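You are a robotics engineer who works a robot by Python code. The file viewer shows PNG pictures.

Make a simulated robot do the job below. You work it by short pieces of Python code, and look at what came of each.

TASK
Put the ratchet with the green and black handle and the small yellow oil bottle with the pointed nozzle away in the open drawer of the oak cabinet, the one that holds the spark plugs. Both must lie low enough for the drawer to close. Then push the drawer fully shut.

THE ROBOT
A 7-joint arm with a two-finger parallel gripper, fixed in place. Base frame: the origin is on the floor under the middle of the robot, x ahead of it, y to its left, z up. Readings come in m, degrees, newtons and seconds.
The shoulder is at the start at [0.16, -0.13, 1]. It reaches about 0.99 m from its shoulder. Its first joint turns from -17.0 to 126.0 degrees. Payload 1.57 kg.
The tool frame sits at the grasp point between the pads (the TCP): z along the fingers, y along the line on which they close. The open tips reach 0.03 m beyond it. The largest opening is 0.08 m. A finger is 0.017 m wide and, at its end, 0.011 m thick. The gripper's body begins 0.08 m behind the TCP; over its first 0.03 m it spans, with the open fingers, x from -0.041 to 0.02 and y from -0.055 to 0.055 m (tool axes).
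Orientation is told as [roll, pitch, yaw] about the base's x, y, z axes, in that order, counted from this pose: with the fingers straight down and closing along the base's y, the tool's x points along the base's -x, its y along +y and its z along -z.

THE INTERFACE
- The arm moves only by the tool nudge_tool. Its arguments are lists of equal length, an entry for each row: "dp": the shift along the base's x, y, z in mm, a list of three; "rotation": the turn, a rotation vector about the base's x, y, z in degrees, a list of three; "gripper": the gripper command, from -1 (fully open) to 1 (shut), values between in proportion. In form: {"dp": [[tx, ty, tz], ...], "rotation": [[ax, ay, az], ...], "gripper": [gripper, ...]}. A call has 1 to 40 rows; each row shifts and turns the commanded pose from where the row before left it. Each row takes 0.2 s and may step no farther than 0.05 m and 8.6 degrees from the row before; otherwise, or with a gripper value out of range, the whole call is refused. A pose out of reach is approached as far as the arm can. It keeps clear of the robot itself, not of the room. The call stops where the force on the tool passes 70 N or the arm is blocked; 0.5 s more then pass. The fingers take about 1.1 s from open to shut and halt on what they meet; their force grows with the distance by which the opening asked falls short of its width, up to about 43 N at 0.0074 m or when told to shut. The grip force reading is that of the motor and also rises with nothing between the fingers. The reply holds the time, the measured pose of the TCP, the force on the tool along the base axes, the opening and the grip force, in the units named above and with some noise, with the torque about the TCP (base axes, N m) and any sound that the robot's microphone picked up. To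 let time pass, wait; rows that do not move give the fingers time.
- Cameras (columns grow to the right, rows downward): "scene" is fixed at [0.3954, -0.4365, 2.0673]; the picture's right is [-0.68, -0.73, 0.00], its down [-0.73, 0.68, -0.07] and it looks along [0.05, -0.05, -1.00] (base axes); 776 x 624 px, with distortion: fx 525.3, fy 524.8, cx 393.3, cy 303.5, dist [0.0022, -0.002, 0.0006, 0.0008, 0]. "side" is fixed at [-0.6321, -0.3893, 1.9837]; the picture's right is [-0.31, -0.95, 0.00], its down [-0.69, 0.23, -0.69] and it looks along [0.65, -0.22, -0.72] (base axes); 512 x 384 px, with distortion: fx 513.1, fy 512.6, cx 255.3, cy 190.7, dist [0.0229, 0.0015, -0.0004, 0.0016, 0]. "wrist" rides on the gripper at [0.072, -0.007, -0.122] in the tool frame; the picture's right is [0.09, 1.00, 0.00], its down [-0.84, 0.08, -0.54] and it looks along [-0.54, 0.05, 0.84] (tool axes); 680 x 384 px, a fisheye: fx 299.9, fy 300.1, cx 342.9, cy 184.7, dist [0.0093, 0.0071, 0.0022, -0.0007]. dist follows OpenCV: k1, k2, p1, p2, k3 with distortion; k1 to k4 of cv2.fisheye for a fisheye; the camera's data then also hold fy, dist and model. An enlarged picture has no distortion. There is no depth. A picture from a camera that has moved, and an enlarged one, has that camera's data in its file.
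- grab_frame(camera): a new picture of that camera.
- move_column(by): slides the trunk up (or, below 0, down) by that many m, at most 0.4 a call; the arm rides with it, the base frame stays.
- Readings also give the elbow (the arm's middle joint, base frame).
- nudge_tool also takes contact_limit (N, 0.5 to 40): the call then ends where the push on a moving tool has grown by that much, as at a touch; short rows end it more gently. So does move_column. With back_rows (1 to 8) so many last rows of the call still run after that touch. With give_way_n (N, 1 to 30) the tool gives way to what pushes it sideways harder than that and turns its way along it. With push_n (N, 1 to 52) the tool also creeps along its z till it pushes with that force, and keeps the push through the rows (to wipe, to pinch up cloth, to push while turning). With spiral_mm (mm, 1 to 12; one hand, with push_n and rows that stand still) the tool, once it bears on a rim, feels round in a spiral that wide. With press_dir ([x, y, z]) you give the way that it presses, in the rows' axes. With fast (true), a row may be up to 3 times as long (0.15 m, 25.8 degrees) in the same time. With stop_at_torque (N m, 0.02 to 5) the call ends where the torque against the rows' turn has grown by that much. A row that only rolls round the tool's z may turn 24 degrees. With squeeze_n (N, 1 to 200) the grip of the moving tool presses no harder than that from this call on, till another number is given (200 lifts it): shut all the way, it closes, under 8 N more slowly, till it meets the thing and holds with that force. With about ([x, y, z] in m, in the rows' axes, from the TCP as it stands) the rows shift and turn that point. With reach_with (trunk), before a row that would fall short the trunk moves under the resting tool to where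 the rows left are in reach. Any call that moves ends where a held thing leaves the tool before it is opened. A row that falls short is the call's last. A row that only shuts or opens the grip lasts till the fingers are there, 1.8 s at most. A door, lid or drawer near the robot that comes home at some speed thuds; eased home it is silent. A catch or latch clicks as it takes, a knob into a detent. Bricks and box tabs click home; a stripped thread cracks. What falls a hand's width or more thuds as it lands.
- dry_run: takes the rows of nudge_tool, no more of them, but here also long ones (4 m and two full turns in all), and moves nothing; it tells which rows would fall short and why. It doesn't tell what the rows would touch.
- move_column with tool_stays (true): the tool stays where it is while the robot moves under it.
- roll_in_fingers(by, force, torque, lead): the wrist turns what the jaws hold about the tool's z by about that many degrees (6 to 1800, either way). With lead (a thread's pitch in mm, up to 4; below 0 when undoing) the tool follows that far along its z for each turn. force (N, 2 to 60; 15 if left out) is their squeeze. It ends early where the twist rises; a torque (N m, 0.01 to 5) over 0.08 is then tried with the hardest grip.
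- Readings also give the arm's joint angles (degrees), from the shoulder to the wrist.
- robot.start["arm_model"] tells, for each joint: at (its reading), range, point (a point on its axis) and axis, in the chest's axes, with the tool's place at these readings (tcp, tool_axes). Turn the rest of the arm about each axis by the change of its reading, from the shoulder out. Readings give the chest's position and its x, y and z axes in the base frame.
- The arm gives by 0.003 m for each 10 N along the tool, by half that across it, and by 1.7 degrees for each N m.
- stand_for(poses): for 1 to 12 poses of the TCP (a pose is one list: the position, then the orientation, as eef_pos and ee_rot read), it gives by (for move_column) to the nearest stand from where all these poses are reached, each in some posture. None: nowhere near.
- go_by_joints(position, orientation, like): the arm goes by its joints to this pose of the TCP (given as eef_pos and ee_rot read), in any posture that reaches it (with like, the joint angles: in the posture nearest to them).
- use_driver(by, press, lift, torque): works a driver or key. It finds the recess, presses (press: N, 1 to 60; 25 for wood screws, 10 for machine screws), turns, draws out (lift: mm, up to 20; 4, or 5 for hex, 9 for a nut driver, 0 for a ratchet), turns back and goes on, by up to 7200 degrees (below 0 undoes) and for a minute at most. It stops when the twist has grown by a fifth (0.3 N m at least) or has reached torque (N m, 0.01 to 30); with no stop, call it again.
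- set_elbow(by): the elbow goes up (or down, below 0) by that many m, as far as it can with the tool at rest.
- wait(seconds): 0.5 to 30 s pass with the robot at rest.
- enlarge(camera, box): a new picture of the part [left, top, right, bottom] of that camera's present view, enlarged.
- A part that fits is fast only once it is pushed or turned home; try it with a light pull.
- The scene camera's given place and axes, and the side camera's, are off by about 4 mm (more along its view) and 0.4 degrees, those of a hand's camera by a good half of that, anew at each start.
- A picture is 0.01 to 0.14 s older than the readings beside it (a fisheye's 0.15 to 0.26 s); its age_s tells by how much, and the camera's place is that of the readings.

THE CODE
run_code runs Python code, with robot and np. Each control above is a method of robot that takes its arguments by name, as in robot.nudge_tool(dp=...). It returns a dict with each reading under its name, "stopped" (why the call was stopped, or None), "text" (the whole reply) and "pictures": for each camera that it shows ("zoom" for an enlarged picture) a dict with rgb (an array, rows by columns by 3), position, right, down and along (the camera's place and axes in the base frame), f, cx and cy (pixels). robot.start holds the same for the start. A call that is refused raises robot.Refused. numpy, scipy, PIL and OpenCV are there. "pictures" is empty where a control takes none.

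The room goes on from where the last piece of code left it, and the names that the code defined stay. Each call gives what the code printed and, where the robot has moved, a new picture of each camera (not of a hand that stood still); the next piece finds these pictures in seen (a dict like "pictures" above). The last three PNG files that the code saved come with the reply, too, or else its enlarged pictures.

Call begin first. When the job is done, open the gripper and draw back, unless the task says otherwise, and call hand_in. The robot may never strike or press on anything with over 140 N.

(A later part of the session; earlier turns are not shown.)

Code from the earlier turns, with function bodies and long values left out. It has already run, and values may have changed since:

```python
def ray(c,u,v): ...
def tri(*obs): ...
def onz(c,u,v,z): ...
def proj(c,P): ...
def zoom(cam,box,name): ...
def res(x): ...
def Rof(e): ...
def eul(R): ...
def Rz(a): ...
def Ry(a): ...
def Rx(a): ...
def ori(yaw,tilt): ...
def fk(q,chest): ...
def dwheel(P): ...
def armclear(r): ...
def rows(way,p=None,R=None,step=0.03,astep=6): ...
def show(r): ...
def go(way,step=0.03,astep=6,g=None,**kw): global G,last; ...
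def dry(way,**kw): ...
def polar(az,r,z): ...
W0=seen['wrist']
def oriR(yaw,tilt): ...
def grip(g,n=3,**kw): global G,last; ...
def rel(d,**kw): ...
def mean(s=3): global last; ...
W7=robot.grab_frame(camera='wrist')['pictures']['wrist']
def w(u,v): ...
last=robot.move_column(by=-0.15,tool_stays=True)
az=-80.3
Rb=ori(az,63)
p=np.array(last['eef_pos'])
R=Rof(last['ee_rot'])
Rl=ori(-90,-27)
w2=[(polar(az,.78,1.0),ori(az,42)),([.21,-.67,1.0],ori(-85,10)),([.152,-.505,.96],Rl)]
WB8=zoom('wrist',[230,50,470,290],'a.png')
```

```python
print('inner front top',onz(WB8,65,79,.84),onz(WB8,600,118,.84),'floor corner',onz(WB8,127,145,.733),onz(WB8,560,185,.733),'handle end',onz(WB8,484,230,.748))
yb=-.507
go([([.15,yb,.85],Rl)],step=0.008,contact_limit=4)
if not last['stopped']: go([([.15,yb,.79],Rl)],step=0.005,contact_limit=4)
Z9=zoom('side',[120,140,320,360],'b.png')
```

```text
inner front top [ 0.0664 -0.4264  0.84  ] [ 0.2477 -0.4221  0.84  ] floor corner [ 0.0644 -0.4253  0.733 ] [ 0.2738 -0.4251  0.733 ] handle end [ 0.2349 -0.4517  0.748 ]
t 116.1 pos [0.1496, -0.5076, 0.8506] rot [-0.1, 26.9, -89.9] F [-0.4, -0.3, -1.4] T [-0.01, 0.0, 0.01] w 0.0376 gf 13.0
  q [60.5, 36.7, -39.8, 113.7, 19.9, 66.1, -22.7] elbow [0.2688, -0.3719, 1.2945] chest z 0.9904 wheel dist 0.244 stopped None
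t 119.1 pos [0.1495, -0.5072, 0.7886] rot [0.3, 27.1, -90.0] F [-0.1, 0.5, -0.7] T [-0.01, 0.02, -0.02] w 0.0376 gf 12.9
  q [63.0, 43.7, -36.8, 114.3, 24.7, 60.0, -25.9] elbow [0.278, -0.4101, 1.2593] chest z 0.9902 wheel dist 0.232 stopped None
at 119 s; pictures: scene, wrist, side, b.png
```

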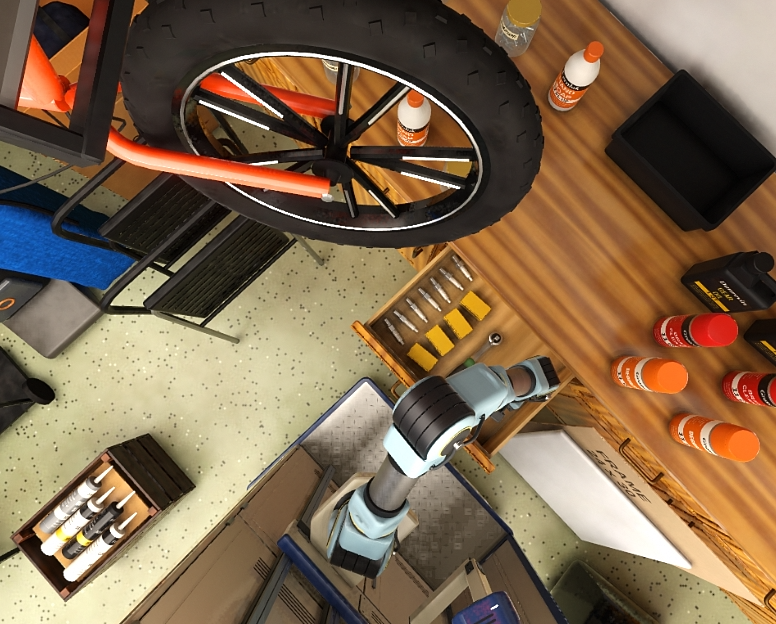

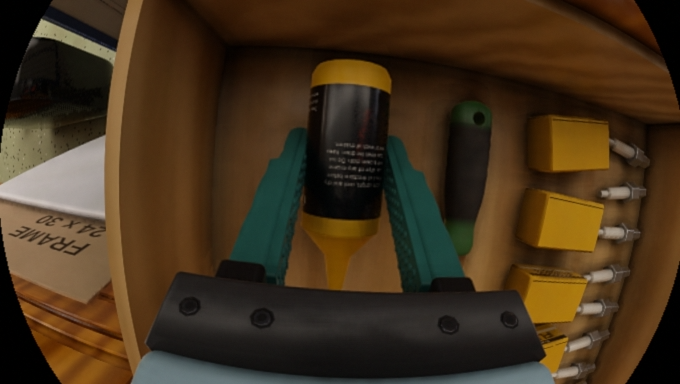

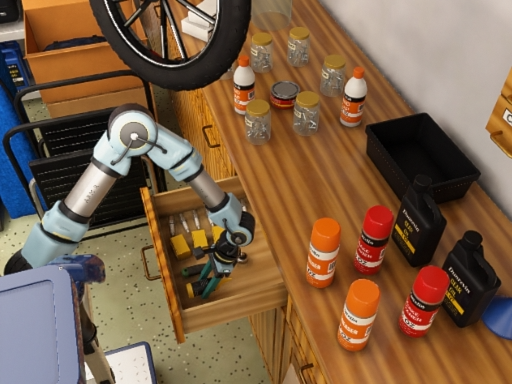

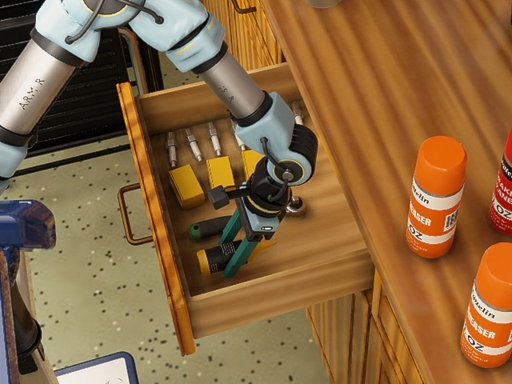

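```python
go([([.15,yb,.755],Rl)],step=0.0015,contact_limit=2.5)
mean(1.5)
if last['eef_pos'][2]<.772:
    grip(-0.3,n=5)
    mean(1)
WB9=zoom('wrist',[230,30,500,300],'a.png')
```

```text
t 123.6 pos [0.1488, -0.5055, 0.7628] rot [0.4, 27.0, -89.9] F [-0.5, 0.2, -1.5] T [0.02, -0.04, 0.01] w 0.0376 gf 13.5
  q [64.4, 46.5, -34.8, 114.4, 26.4, 57.0, -27.0] elbow [0.2779, -0.4232, 1.2447] chest z 0.9902 wheel dist 0.230 stopped stopped in row 20: the force on the tool changed by as much as was asked; the commanded pose now lies on the row's line, as far along as the tool got
['mean force: [-0.01, 0.04, -0.97]'] [-0.02, 0.03, -0.01] 0.0376 [0.1501, -0.5077, 0.7624]
t 126.5 pos [0.1497, -0.5079, 0.7623] rot [0.1, 27.0, -89.8] F [0.7, -0.6, 0.8] T [-0.01, 0.04, 0.05] w 0.0526 gf 0.1
  q [64.4, 46.6, -34.9, 114.1, 26.3, 57.2, -26.7] elbow [0.2732, -0.4218, 1.2419] chest z 0.9903 wheel dist 0.230 stopped None
['mean force: [0.18, -0.41, 1.39]'] [-0.01, 0.06, 0.02] 0.0526 [0.1497, -0.5079, 0.7623]
at 128 s; pictures: scene, wrist, side, a.png
```

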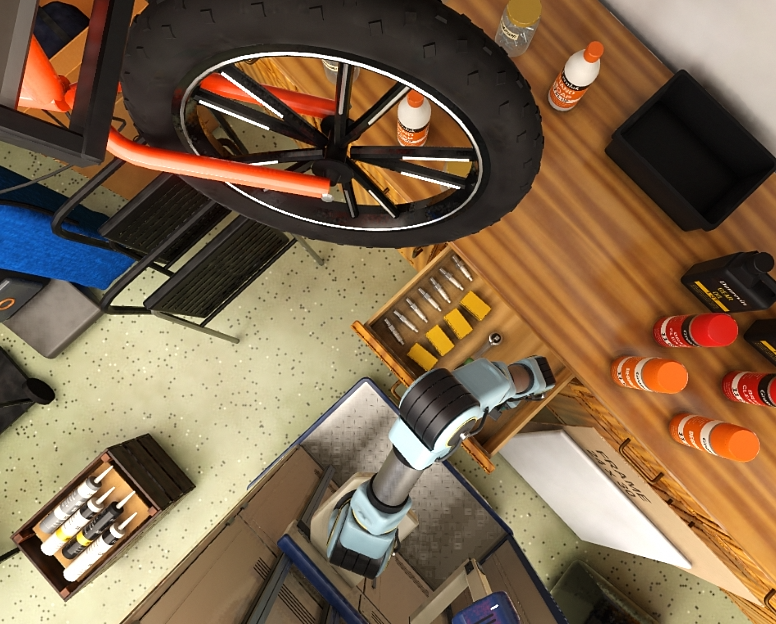

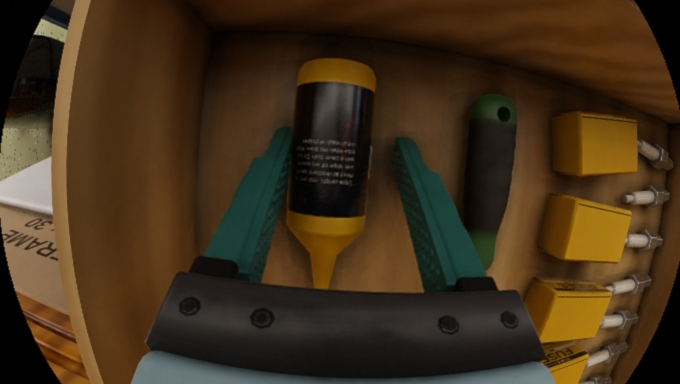

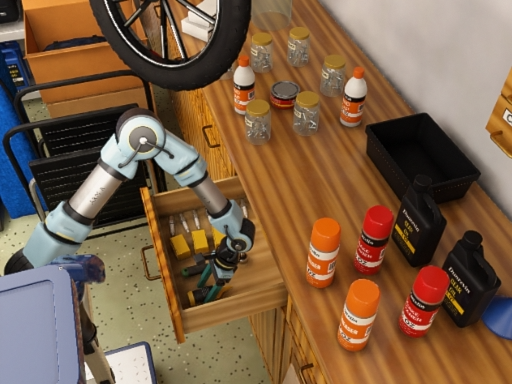

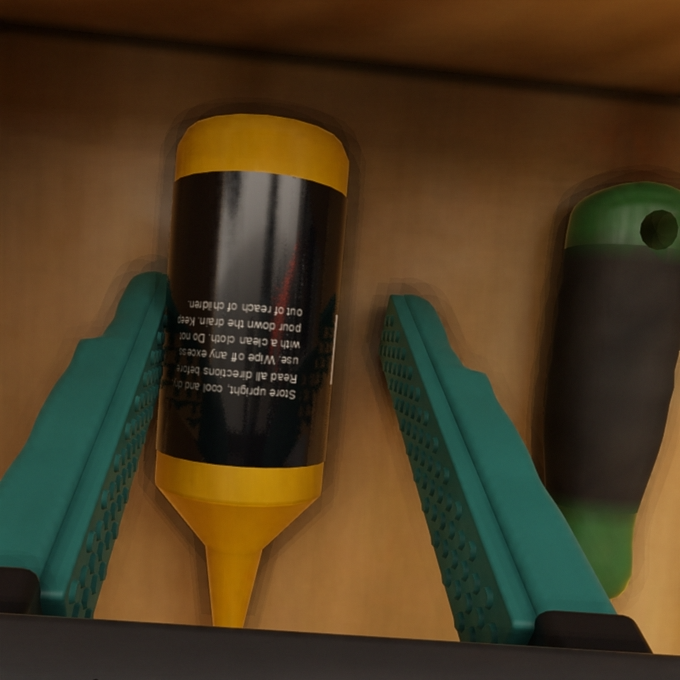

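```python
go([([.149,-.508,.766],Rl)],step=0.002)
grip(-0.55,n=3)
mean(1)
go([([.148,-.512,.82],Rl)],step=0.006)
go([([.16,-.52,.96],ori(-90,-10))],step=0.02)
mean(2)
Z9=zoom('side',[120,140,320,360],'b.png')
```

```text
t 128.2 pos [0.1479, -0.5065, 0.7674] rot [0.2, 27.0, -89.8] F [0.3, -0.8, -0.4] T [0.03, 0.01, -0.02] w 0.0526 gf 0.2
  q [64.3, 46.0, -35.1, 114.3, 25.9, 57.6, -26.7] elbow [0.276, -0.4203, 1.2467] chest z 0.9902 wheel dist 0.231 stopped None
t 129.2 pos [0.1482, -0.5068, 0.7677] rot [0.2, 27.1, -89.8] F [-0.5, 0.2, -0.6] T [0.03, 0.02, 0.0] w 0.0622 gf 0.1
  q [64.3, 46.0, -35.2, 114.2, 25.9, 57.7, -26.7] elbow [0.276, -0.4203, 1.2467] chest z 0.9902 wheel dist 0.231 stopped None
['mean force: [0.26, -0.09, 0.15]'] [0.02, 0.0, 0.01] 0.0622 [0.1482, -0.5068, 0.7676]
t 132.4 pos [0.1495, -0.513, 0.8192] rot [-0.2, 26.7, -90.2] F [-0.4, 0.6, 0.5] T [0.01, -0.03, 0.01] w 0.0622 gf 0.0
  q [62.1, 40.4, -38.0, 113.4, 22.0, 63.0, -23.9] elbow [0.2722, -0.3964, 1.2781] chest z 0.9902 wheel dist 0.236 stopped None
t 134.4 pos [0.1591, -0.5181, 0.96] rot [0.2, 10.1, -90.1] F [0.0, 0.1, 0.1] T [0.02, -0.02, -0.03] w 0.0622 gf 0.0
  q [51.0, 16.7, -46.0, 116.4, 12.4, 62.7, -13.5] elbow [0.2278, -0.2589, 1.3669] chest z 0.9902 wheel dist 0.282 stopped None
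['mean force: [-0.17, -0.12, 0.05]'] [0.0, 0.01, -0.03] 0.0622 [0.1592, -0.5181, 0.9601]
at 136 s; pictures: scene, wrist, side, b.png
```

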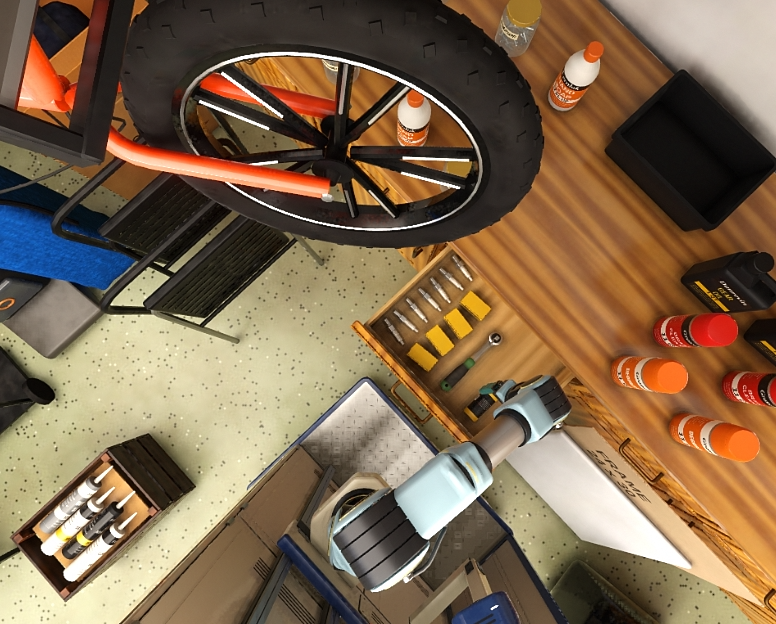

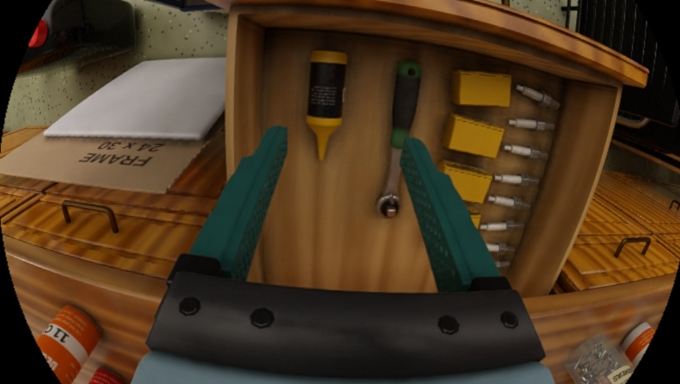

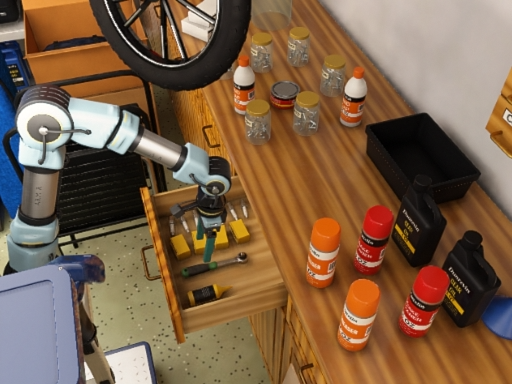

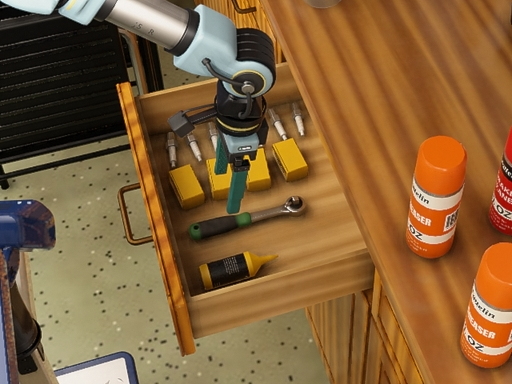

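```python
G=1.0
for name,x,y,z,yaw,t in (('handle',.262,-.335,.815,-90,0),('handle',.262,-.335,.815,-90,-10),('handle',.262,-.335,.815,-60,0),('face',.262,-.375,.862,-90,0),('face',.30,-.375,.862,-90,0),('face',.35,-.375,.862,-90,0),('face',.35,-.375,.862,-70,0)):
    R=ori(yaw,t)
    print(name,x,y,yaw,t,end=': ');dry([([x,-.45,.96],R),([x,y,.95],R),([x,y,z],R),([x,y-.12,z],R)])
Z11=zoom('side',[120,200,220,320],'a.png')
Z12=zoom('scene',[300,320,520,560],'b.png')
```

```text
handle 0.262 -0.335 -90 0: would fall short: row 7, 8, 9 (row 7: joint 2, 4 at its end (1 is at the shoulder); short by 0.046 m and 0.0 degrees; another posture of the arm reaches the last pose; with reach_with the robot looks for a place from which the rows are in reach)
handle 0.262 -0.335 -90 -10: would fall short: row 8, 9 (row 8: joint 4 at its end (1 is at the shoulder); short by 0.034 m and 0.0 degrees; another posture of the arm reaches the last pose; with reach_with the robot looks for a place from which the rows are in reach)
handle 0.262 -0.335 -60 0: would fall short: row 8, 9, 10 (row 8: joint 2, 4 at its end (1 is at the shoulder); short by 0.045 m and 0.0 degrees; another posture of the arm reaches the last pose; with reach_with the robot looks for a place from which the rows are in reach)
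face 0.262 -0.375 -90 0: would fall short: row 7 (row 7: joint 4 at its end (1 is at the shoulder); short by 0.032 m and 0.0 degrees; another posture of the arm reaches the last pose; with reach_with the robot looks for a place from which the rows are in reach)
face 0.3 -0.375 -90 0: every row is in reach
face 0.35 -0.375 -90 0: every row is in reach
face 0.35 -0.375 -70 0: every row is in reach
at 136 s; pictures: scene, wrist, side, a.png, b.png
```

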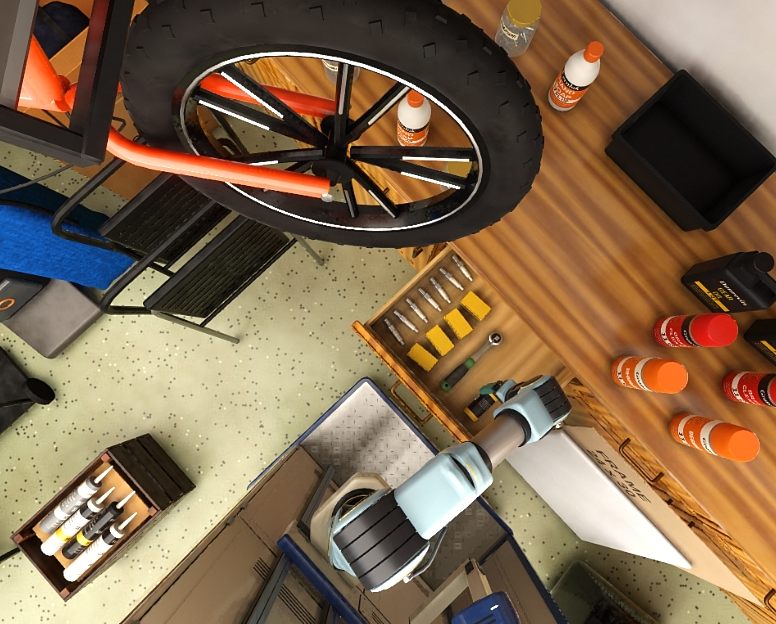

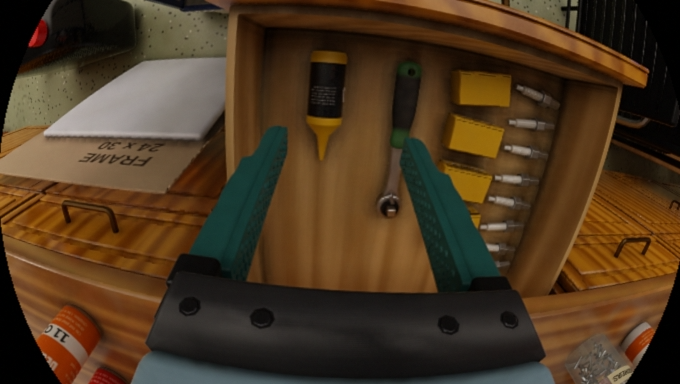

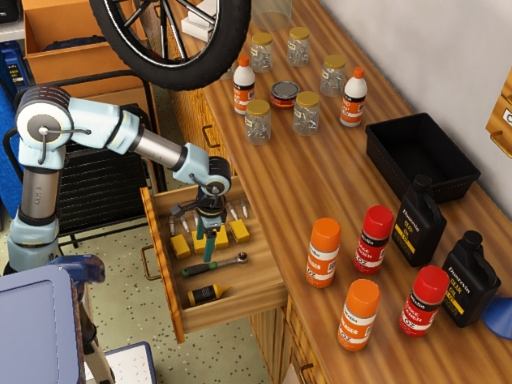

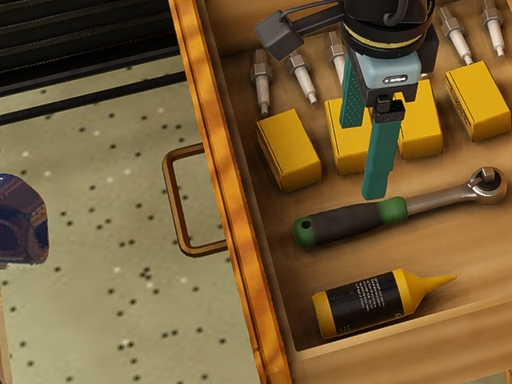

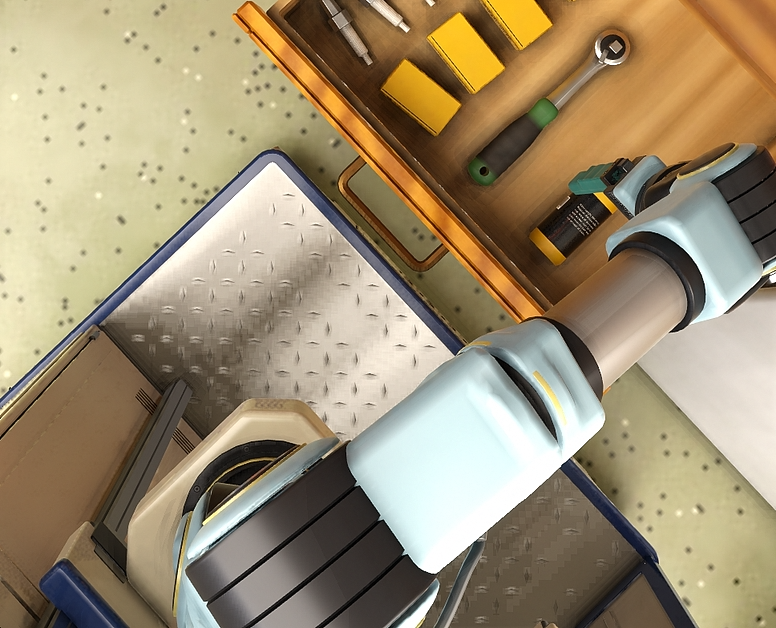

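```python
grip(1,n=2,squeeze_n=20)
Rc=ori(-90,0)
go([([.34,-.46,.96],Rc),([.345,-.37,.95],Rc)],step=0.02)
go([([.345,-.37,.858],Rc)],step=0.008,contact_limit=4)
Z11=zoom('side',[100,140,260,300],'a.png')
```

```text
t 139.7 pos [0.16, -0.5181, 0.9597] rot [0.1, 10.4, -90.0] F [-0.4, -0.3, -0.3] T [-0.03, -0.05, 0.05] w 0.0 gf 10.3
  q [51.0, 16.9, -45.9, 116.2, 12.3, 62.9, -13.3] elbow [0.2289, -0.2584, 1.3668] chest z 0.9903 wheel dist 0.280 stopped None
t 143.7 pos [0.3473, -0.371, 0.9483] rot [0.1, -0.3, -90.0] F [0.4, 0.6, 0.1] T [-0.01, -0.03, 0.01] w 0.0 gf 10.2
  q [17.8, -3.3, -33.6, 136.9, -2.6, 45.7, 40.5] elbow [0.1613, -0.151, 1.3956] chest z 0.9886 wheel dist 0.229 stopped None
t 147.8 pos [0.3423, -0.3704, 0.8586] rot [-0.3, 0.1, -90.1] F [0.1, -0.2, 0.3] T [0.02, 0.0, -0.02] w 0.0 gf 10.6
  q [22.7, 10.6, -32.3, 143.2, 11.5, 28.6, 25.4] elbow [0.249, -0.1943, 1.3801] chest z 0.9886 wheel dist 0.249 stopped None
at 148 s; pictures: scene, wrist, side, a.png
```

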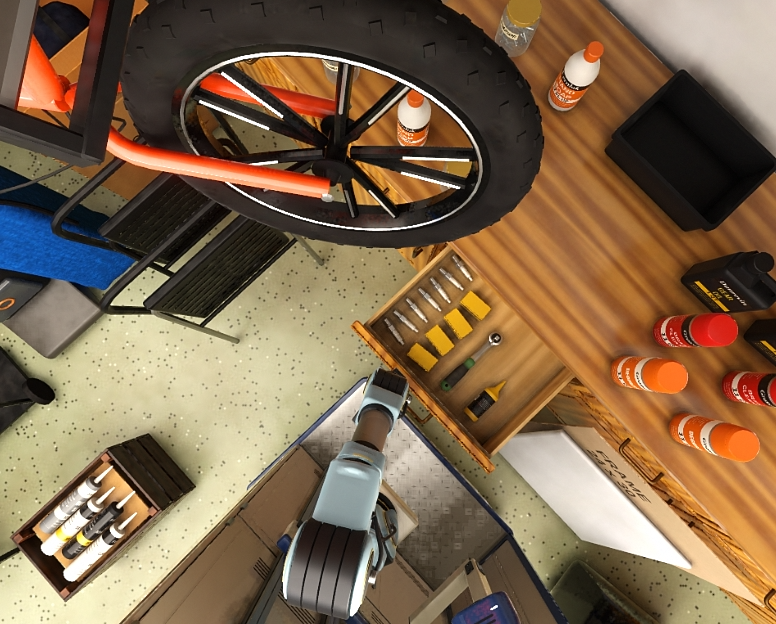

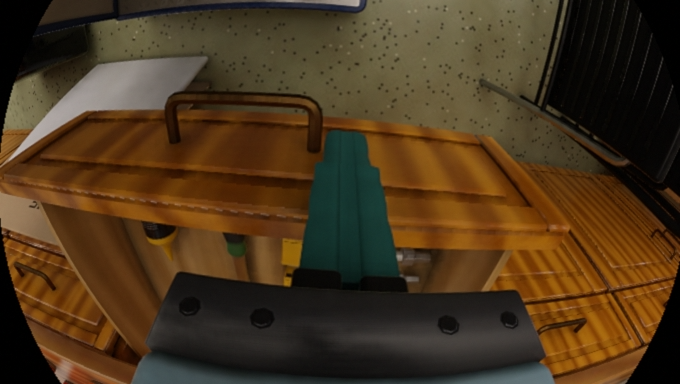

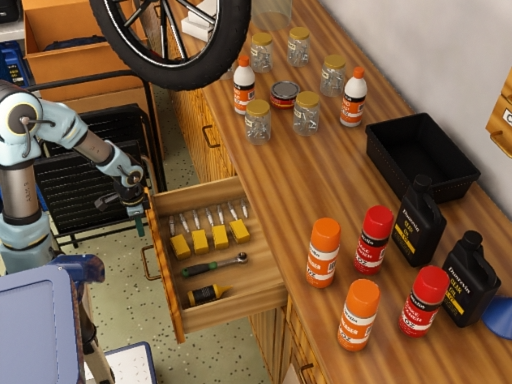

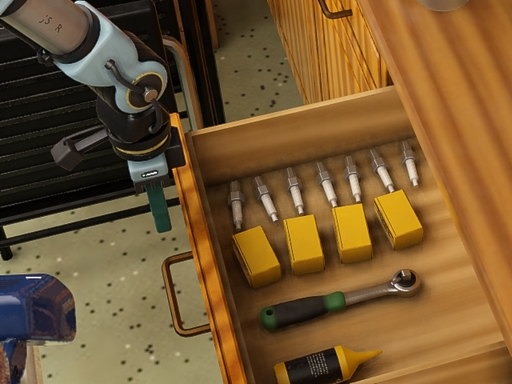

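```python
Wc0=seen['wrist']
go([([.342,-.42,.858],Rc)],step=0.003,contact_limit=25)
if not last['stopped']: go([([.342,-.55,.858],Rc)],step=0.005,contact_limit=25)
Z11=zoom('side',[150,140,310,340],'a.png')
```

```text
t 151.5 pos [0.3423, -0.4178, 0.86] rot [0.1, 0.0, -90.0] F [1.3, 4.9, -0.9] T [0.08, -0.01, 0.03] w 0.0 gf 10.3
  q [27.6, 15.1, -33.3, 137.1, 16.1, 31.2, 16.1] elbow [0.2719, -0.2121, 1.3726] chest z 0.9886 wheel dist 0.221 stopped None
t 157.3 pos [0.3417, -0.5504, 0.8557] rot [0.1, 0.0, -90.0] F [-0.8, 3.9, 0.7] T [0.12, 0.06, 0.0] w 0.0 gf 10.3
  q [42.5, 28.1, -29.9, 116.7, 21.3, 40.5, 4.2] elbow [0.3079, -0.2907, 1.3283] chest z 0.9887 wheel dist 0.160 stopped None
at 157 s; pictures: scene, wrist, side, a.png
```

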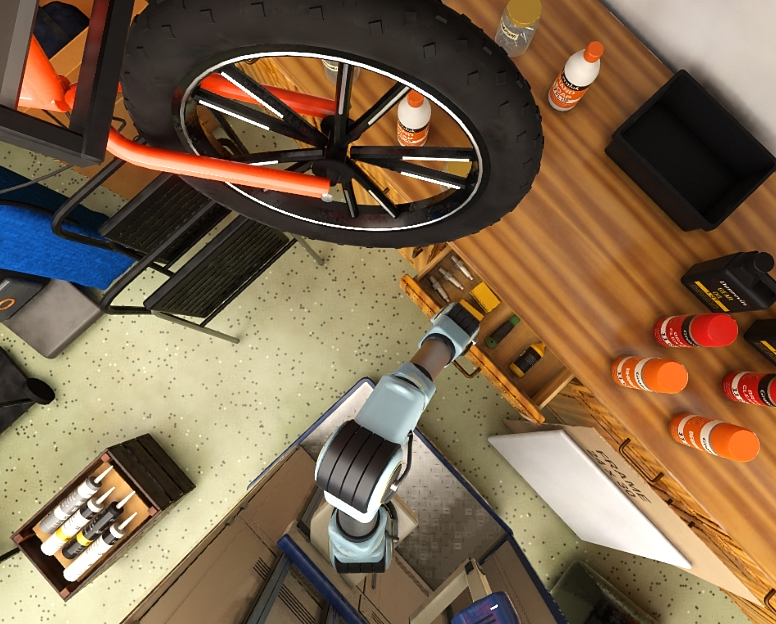

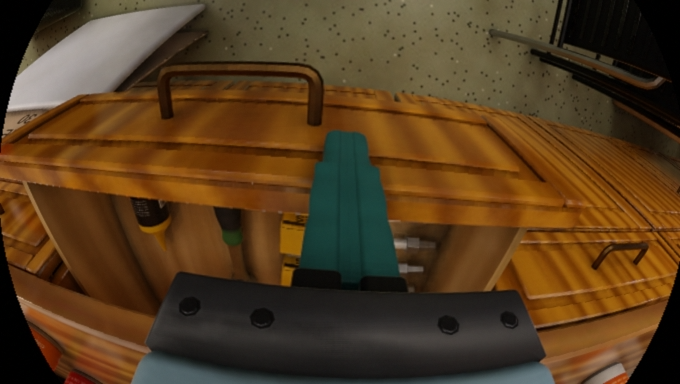

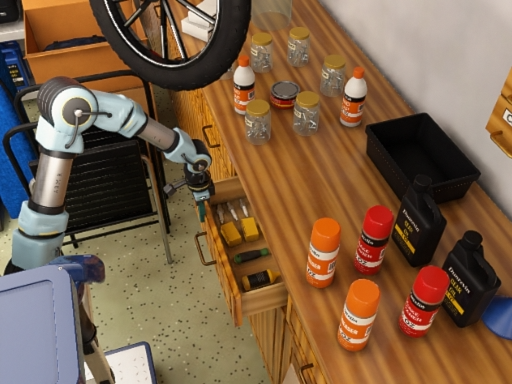

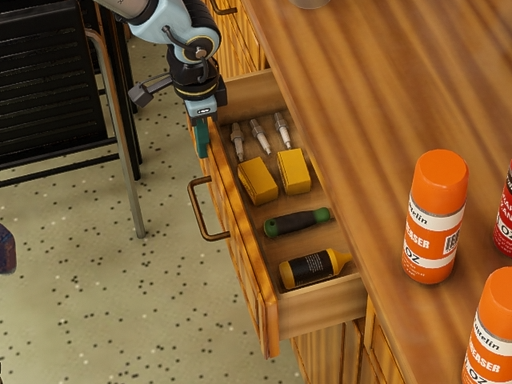

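```python
c=seen['wrist']
print('handle foot',tri((c,315,122),(Wc0,314,149))) 
print('neighbour handle',tri((W7,612,208),(c,597,265)),tri((W7,31,147),(W0,92,129)))
go([([.345,-.595,.856],Rc)],step=0.005,contact_limit=25)
Rt=ori(-90,48)
w3=[([.35,-.56,.856],Rc),([.35,-.565,.82],Rt)]
dry(w3+[([.35,-.69,.82],Rt)])
go(w3,step=0.012,astep=4)
Z11=zoom('side',[150,140,310,340],'a.png')
```

```text
handle foot (array([ 0.226 , -1.1342, -0.7137]), [0.0032, 0.0032])
neighbour handle (array([ 0.6699, -0.6794,  0.8023]), [0.0001, 0.0001]) (array([-0.2899, -0.6701,  0.7707]), [0.0006, 0.0006])
t 159.5 pos [0.3466, -0.5979, 0.8566] rot [0.0, 0.0, -90.0] F [-1.8, 4.7, 0.4] T [0.08, 0.05, 0.01] w 0.0 gf 10.7
  q [46.2, 32.8, -29.0, 108.0, 21.9, 44.7, 2.9] elbow [0.3167, -0.3239, 1.3113] chest z 0.9886 wheel dist 0.141 stopped None
every row is in reach
t 163.1 pos [0.3492, -0.5645, 0.8193] rot [0.0, -48.1, -90.0] F [-0.7, 0.0, 0.4] T [-0.03, -0.01, 0.02] w 0.0 gf 10.7
  q [29.0, 33.9, -29.1, 141.3, 26.7, -32.8, 14.0] elbow [0.3736, -0.2702, 1.3084] chest z 0.9891 wheel dist 0.227 stopped None
at 163 s; pictures: scene, wrist, side, a.png
```

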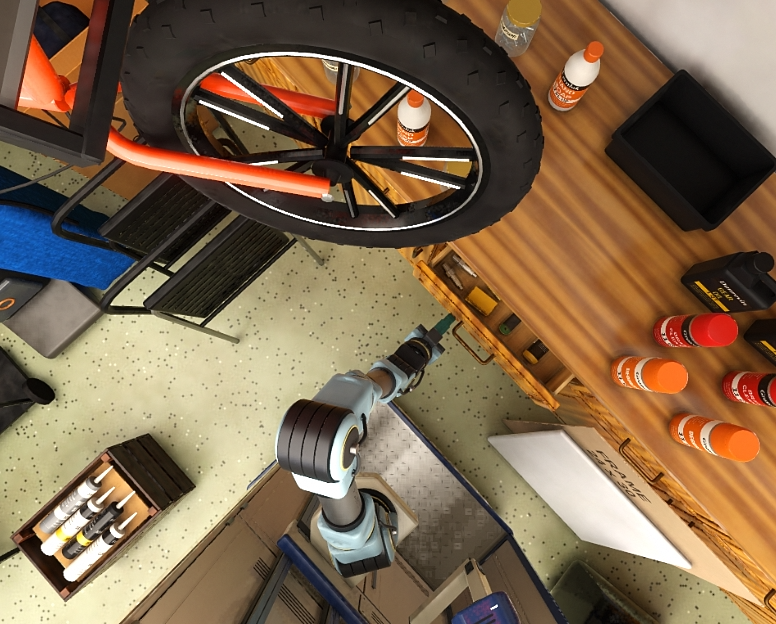

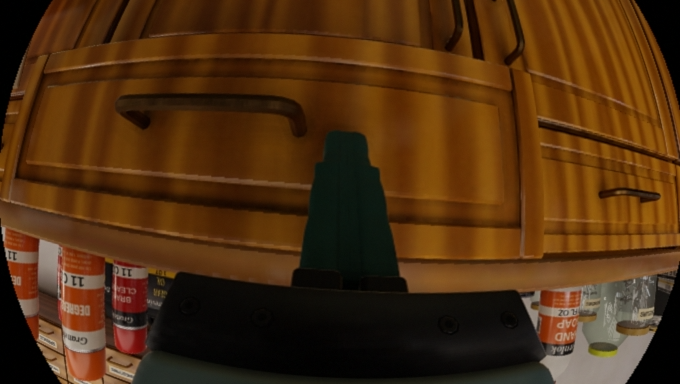

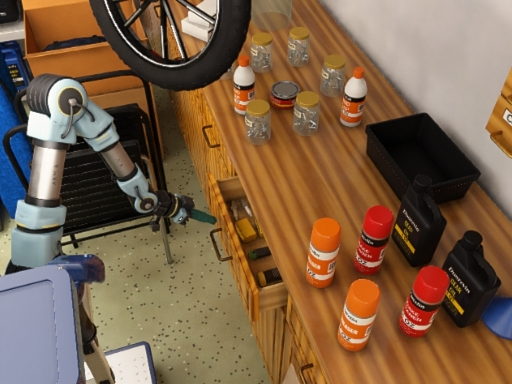

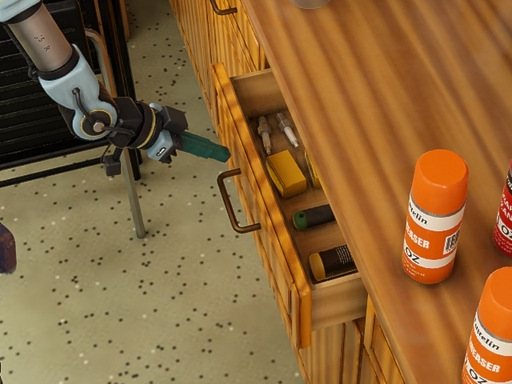

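```python
go([([.35,-.64,.82],Rt)],step=0.004,contact_limit=14)
if not last['stopped']: go([([.35,-.695,.82],Rt)],step=0.0015,contact_limit=12)
print(last['text'])
Z11=zoom('side',[150,140,330,340],'a.png')
Z12=zoom('scene',[380,230,660,490],'b.png')
```

```text
t 167.3 pos [0.349, -0.6377, 0.8187] rot [0.0, -47.8, -90.0] F [1.2, 4.9, -0.4] T [0.05, -0.04, 0.04] w 0.0 gf 10.1
  q [36.9, 37.2, -28.4, 130.7, 20.9, -26.5, 13.8] elbow [0.3642, -0.3083, 1.2924] chest z 0.9891 wheel dist 0.193 stopped None
t 173.2 pos [0.3494, -0.6734, 0.8196] rot [0.1, -48.0, -90.2] F [0.2, 2.8, 0.6] T [-0.01, -0.03, -0.01] w 0.0 gf 9.9
  q [40.1, 39.1, -27.9, 125.3, 19.0, -23.8, 13.8] elbow [0.3628, -0.3242, 1.2815] chest z 0.9891 wheel dist 0.179 stopped stopped in row 27: the force on the tool changed by as much as was asked; the commanded pose now lies on the row's line, as far along as the tool got
time: 173.2
eef_pos: [0.3494, -0.6734, 0.8196]
ee_rot: [0.1, -48.0, -90.2]
ft_force: [0.2, 2.8, 0.6]
wrist_torque: [-0.01, -0.03, -0.01]
grip_width: 0.0
grasp_force: 9.9
joint angles: [40.1, 39.1, -27.9, 125.3, 19.0, -23.8, 13.8]
elbow: [0.3628, -0.3242, 1.2815]
joints allow a turn about the tool's z of: [270.0, -310.0]
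trunk travel left (down, up): [-0.565, 0.225]
chest position: [0.1611, -0.0012, 0.9891]
chest axes: [[1.0, -0.0001, -0.0004], [0.0001, 1.0, 0.0002], [0.0004, -0.0002, 1.0]]
stopped in row 27: the force on the tool changed by as much as was asked; the commanded pose now lies on the row's line, as far along as the tool got
at 173 s; pictures: scene, wrist, side, a.png, b.png
```

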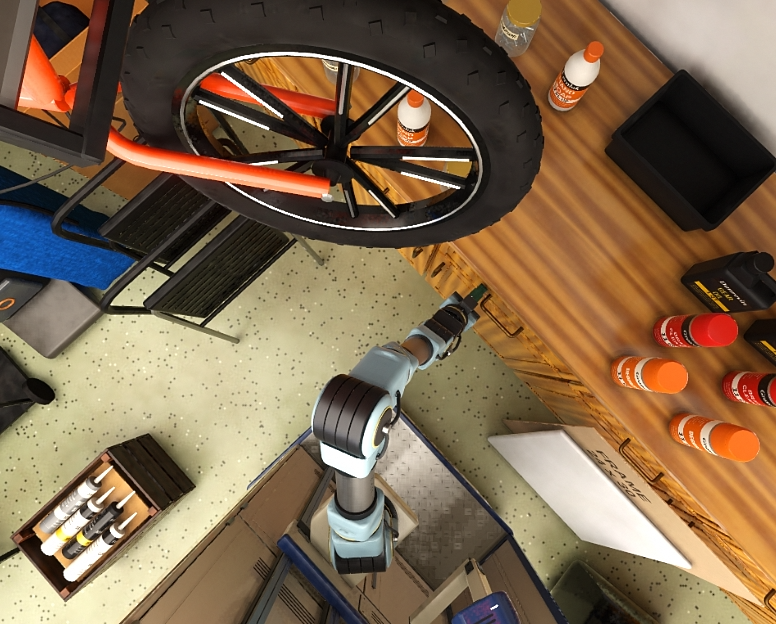

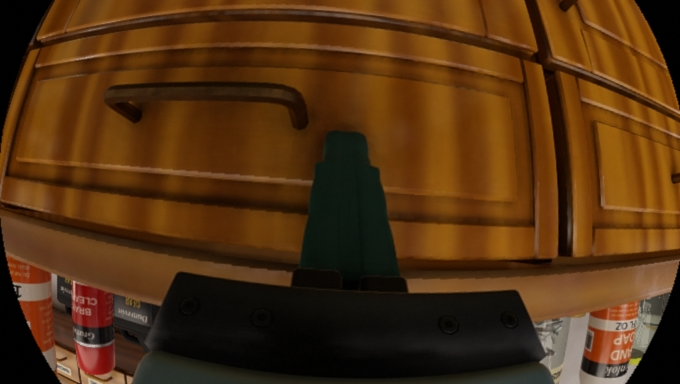

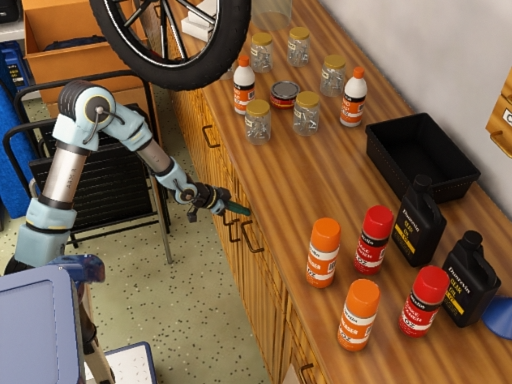

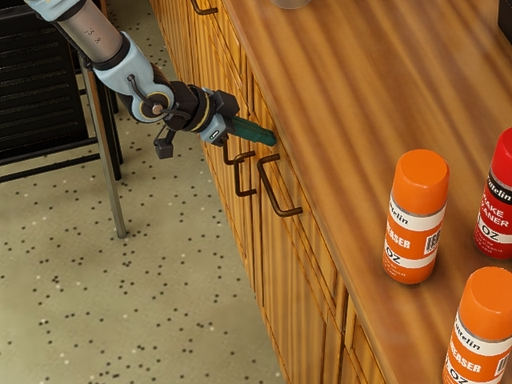

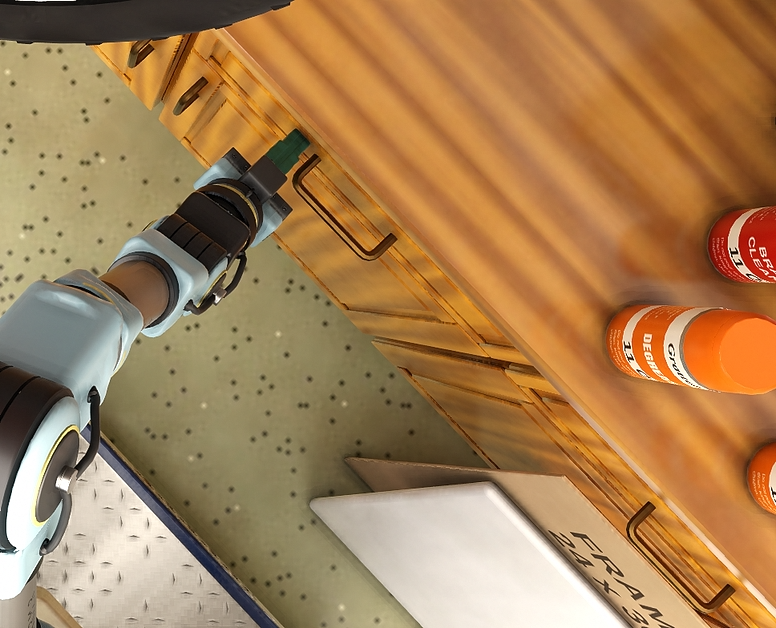

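```python
go([([.35,-.683,.82],Rt)],step=0.001,contact_limit=15)
go([([.345,-.60,.83],Rt)],step=0.01)
go([([.28,-.54,.95],ori(-85,20))],step=0.02,astep=4)
grip(-1,n=3)
mean(2)
Z11=zoom('side',[180,100,360,384],'a.png')
Z12=zoom('scene',[380,230,660,490],'b.png')
print('this handle',onz(Z12,298,182,.795),onz(Z12,370,257,.795),'neighbour',onz(Z12,631,530,.795),onz(Z12,708,609,.795))
```

```text
t 175.1 pos [0.3498, -0.6735, 0.8193] rot [-0.2, -47.5, -90.0] F [-0.1, 3.3, 0.8] T [0.02, 0.02, 0.0] w 0.0 gf 10.4
  q [40.0, 39.1, -28.0, 125.0, 19.1, -23.0, 13.7] elbow [0.3628, -0.3242, 1.2815] chest z 0.9891 wheel dist 0.178 stopped stopped in row 7: the force on the tool changed by as much as was asked; the commanded pose now lies on the row's line, as far along as the tool got
t 177.0 pos [0.3438, -0.5995, 0.8298] rot [0.4, -48.6, -89.9] F [-0.2, -0.2, 0.1] T [0.03, 0.0, -0.01] w 0.0 gf 10.1
  q [33.5, 33.5, -29.1, 137.3, 22.6, -30.4, 13.2] elbow [0.3606, -0.2838, 1.3076] chest z 0.9891 wheel dist 0.217 stopped None
t 179.1 pos [0.281, -0.5415, 0.951] rot [0.0, -20.2, -85.2] F [-0.1, -0.1, 0.4] T [0.02, 0.0, 0.04] w 0.0 gf 10.7
  q [15.3, 9.3, -59.9, 130.2, 9.3, 25.5, 3.9] elbow [0.2316, -0.1868, 1.384] chest z 0.9891 wheel dist 0.223 stopped None
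t 180.8 pos [0.2815, -0.5415, 0.9509] rot [-0.1, -20.1, -85.2] F [0.3, -0.6, 0.3] T [-0.02, 0.01, -0.01] w 0.0796 gf 0.1
  q [15.3, 9.4, -59.9, 130.1, 9.3, 25.6, 4.0] elbow [0.2333, -0.1892, 1.3853] chest z 0.9891 wheel dist 0.223 stopped None
['mean force: [0.0, -0.04, -0.07]'] [-0.02, -0.01, -0.02] 0.0796 [0.2815, -0.5415, 0.9509]
this handle [ 0.3136 -0.6564  0.795 ] [ 0.2101 -0.6571  0.795 ] neighbour [-0.1584 -0.6589  0.795 ] [-0.2638 -0.6604  0.795 ]
at 183 s; pictures: scene, wrist, side, a.png, b.png
```

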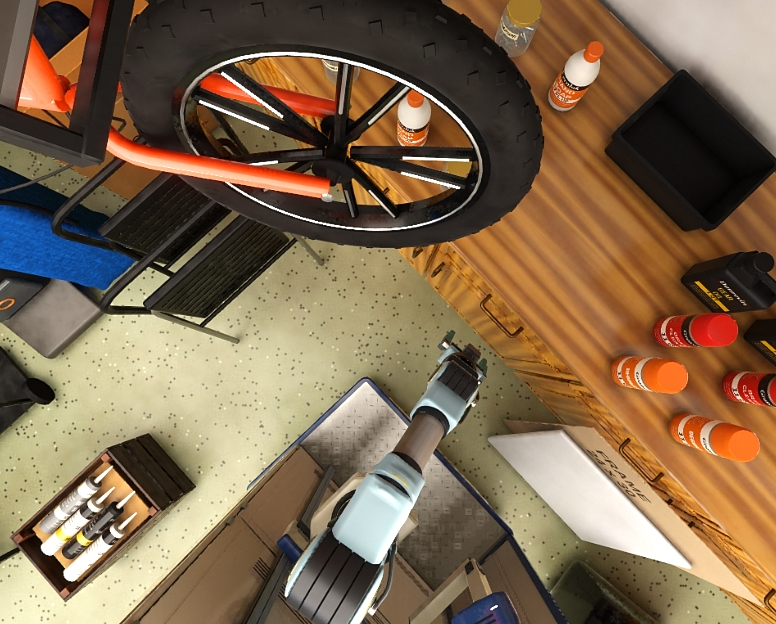

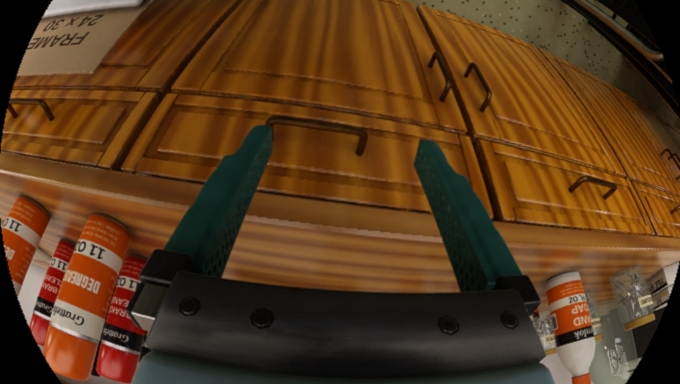

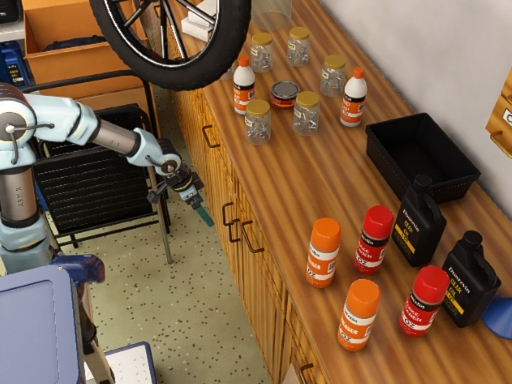

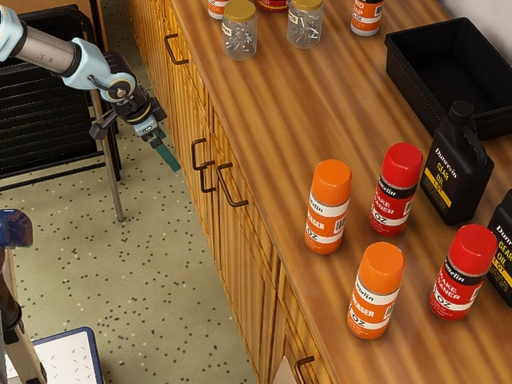

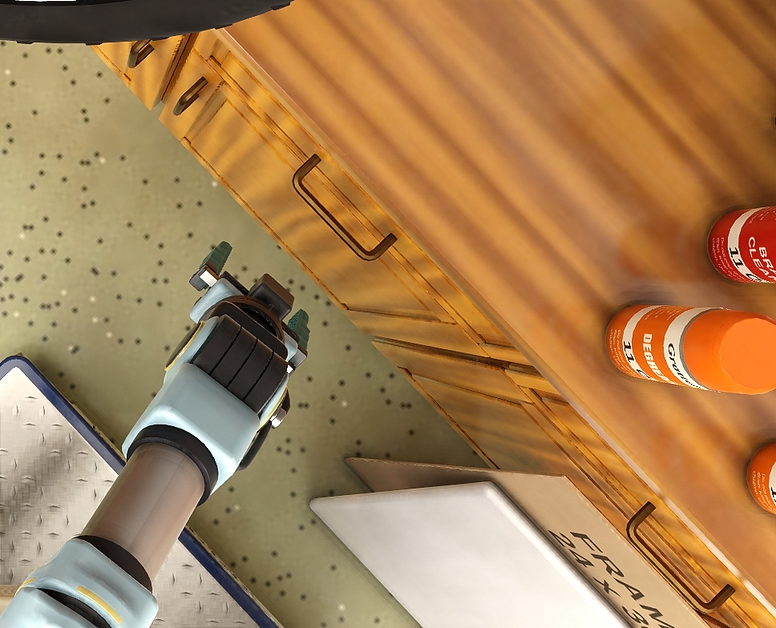

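Request:
hand_in()

```text
Handed in.
```

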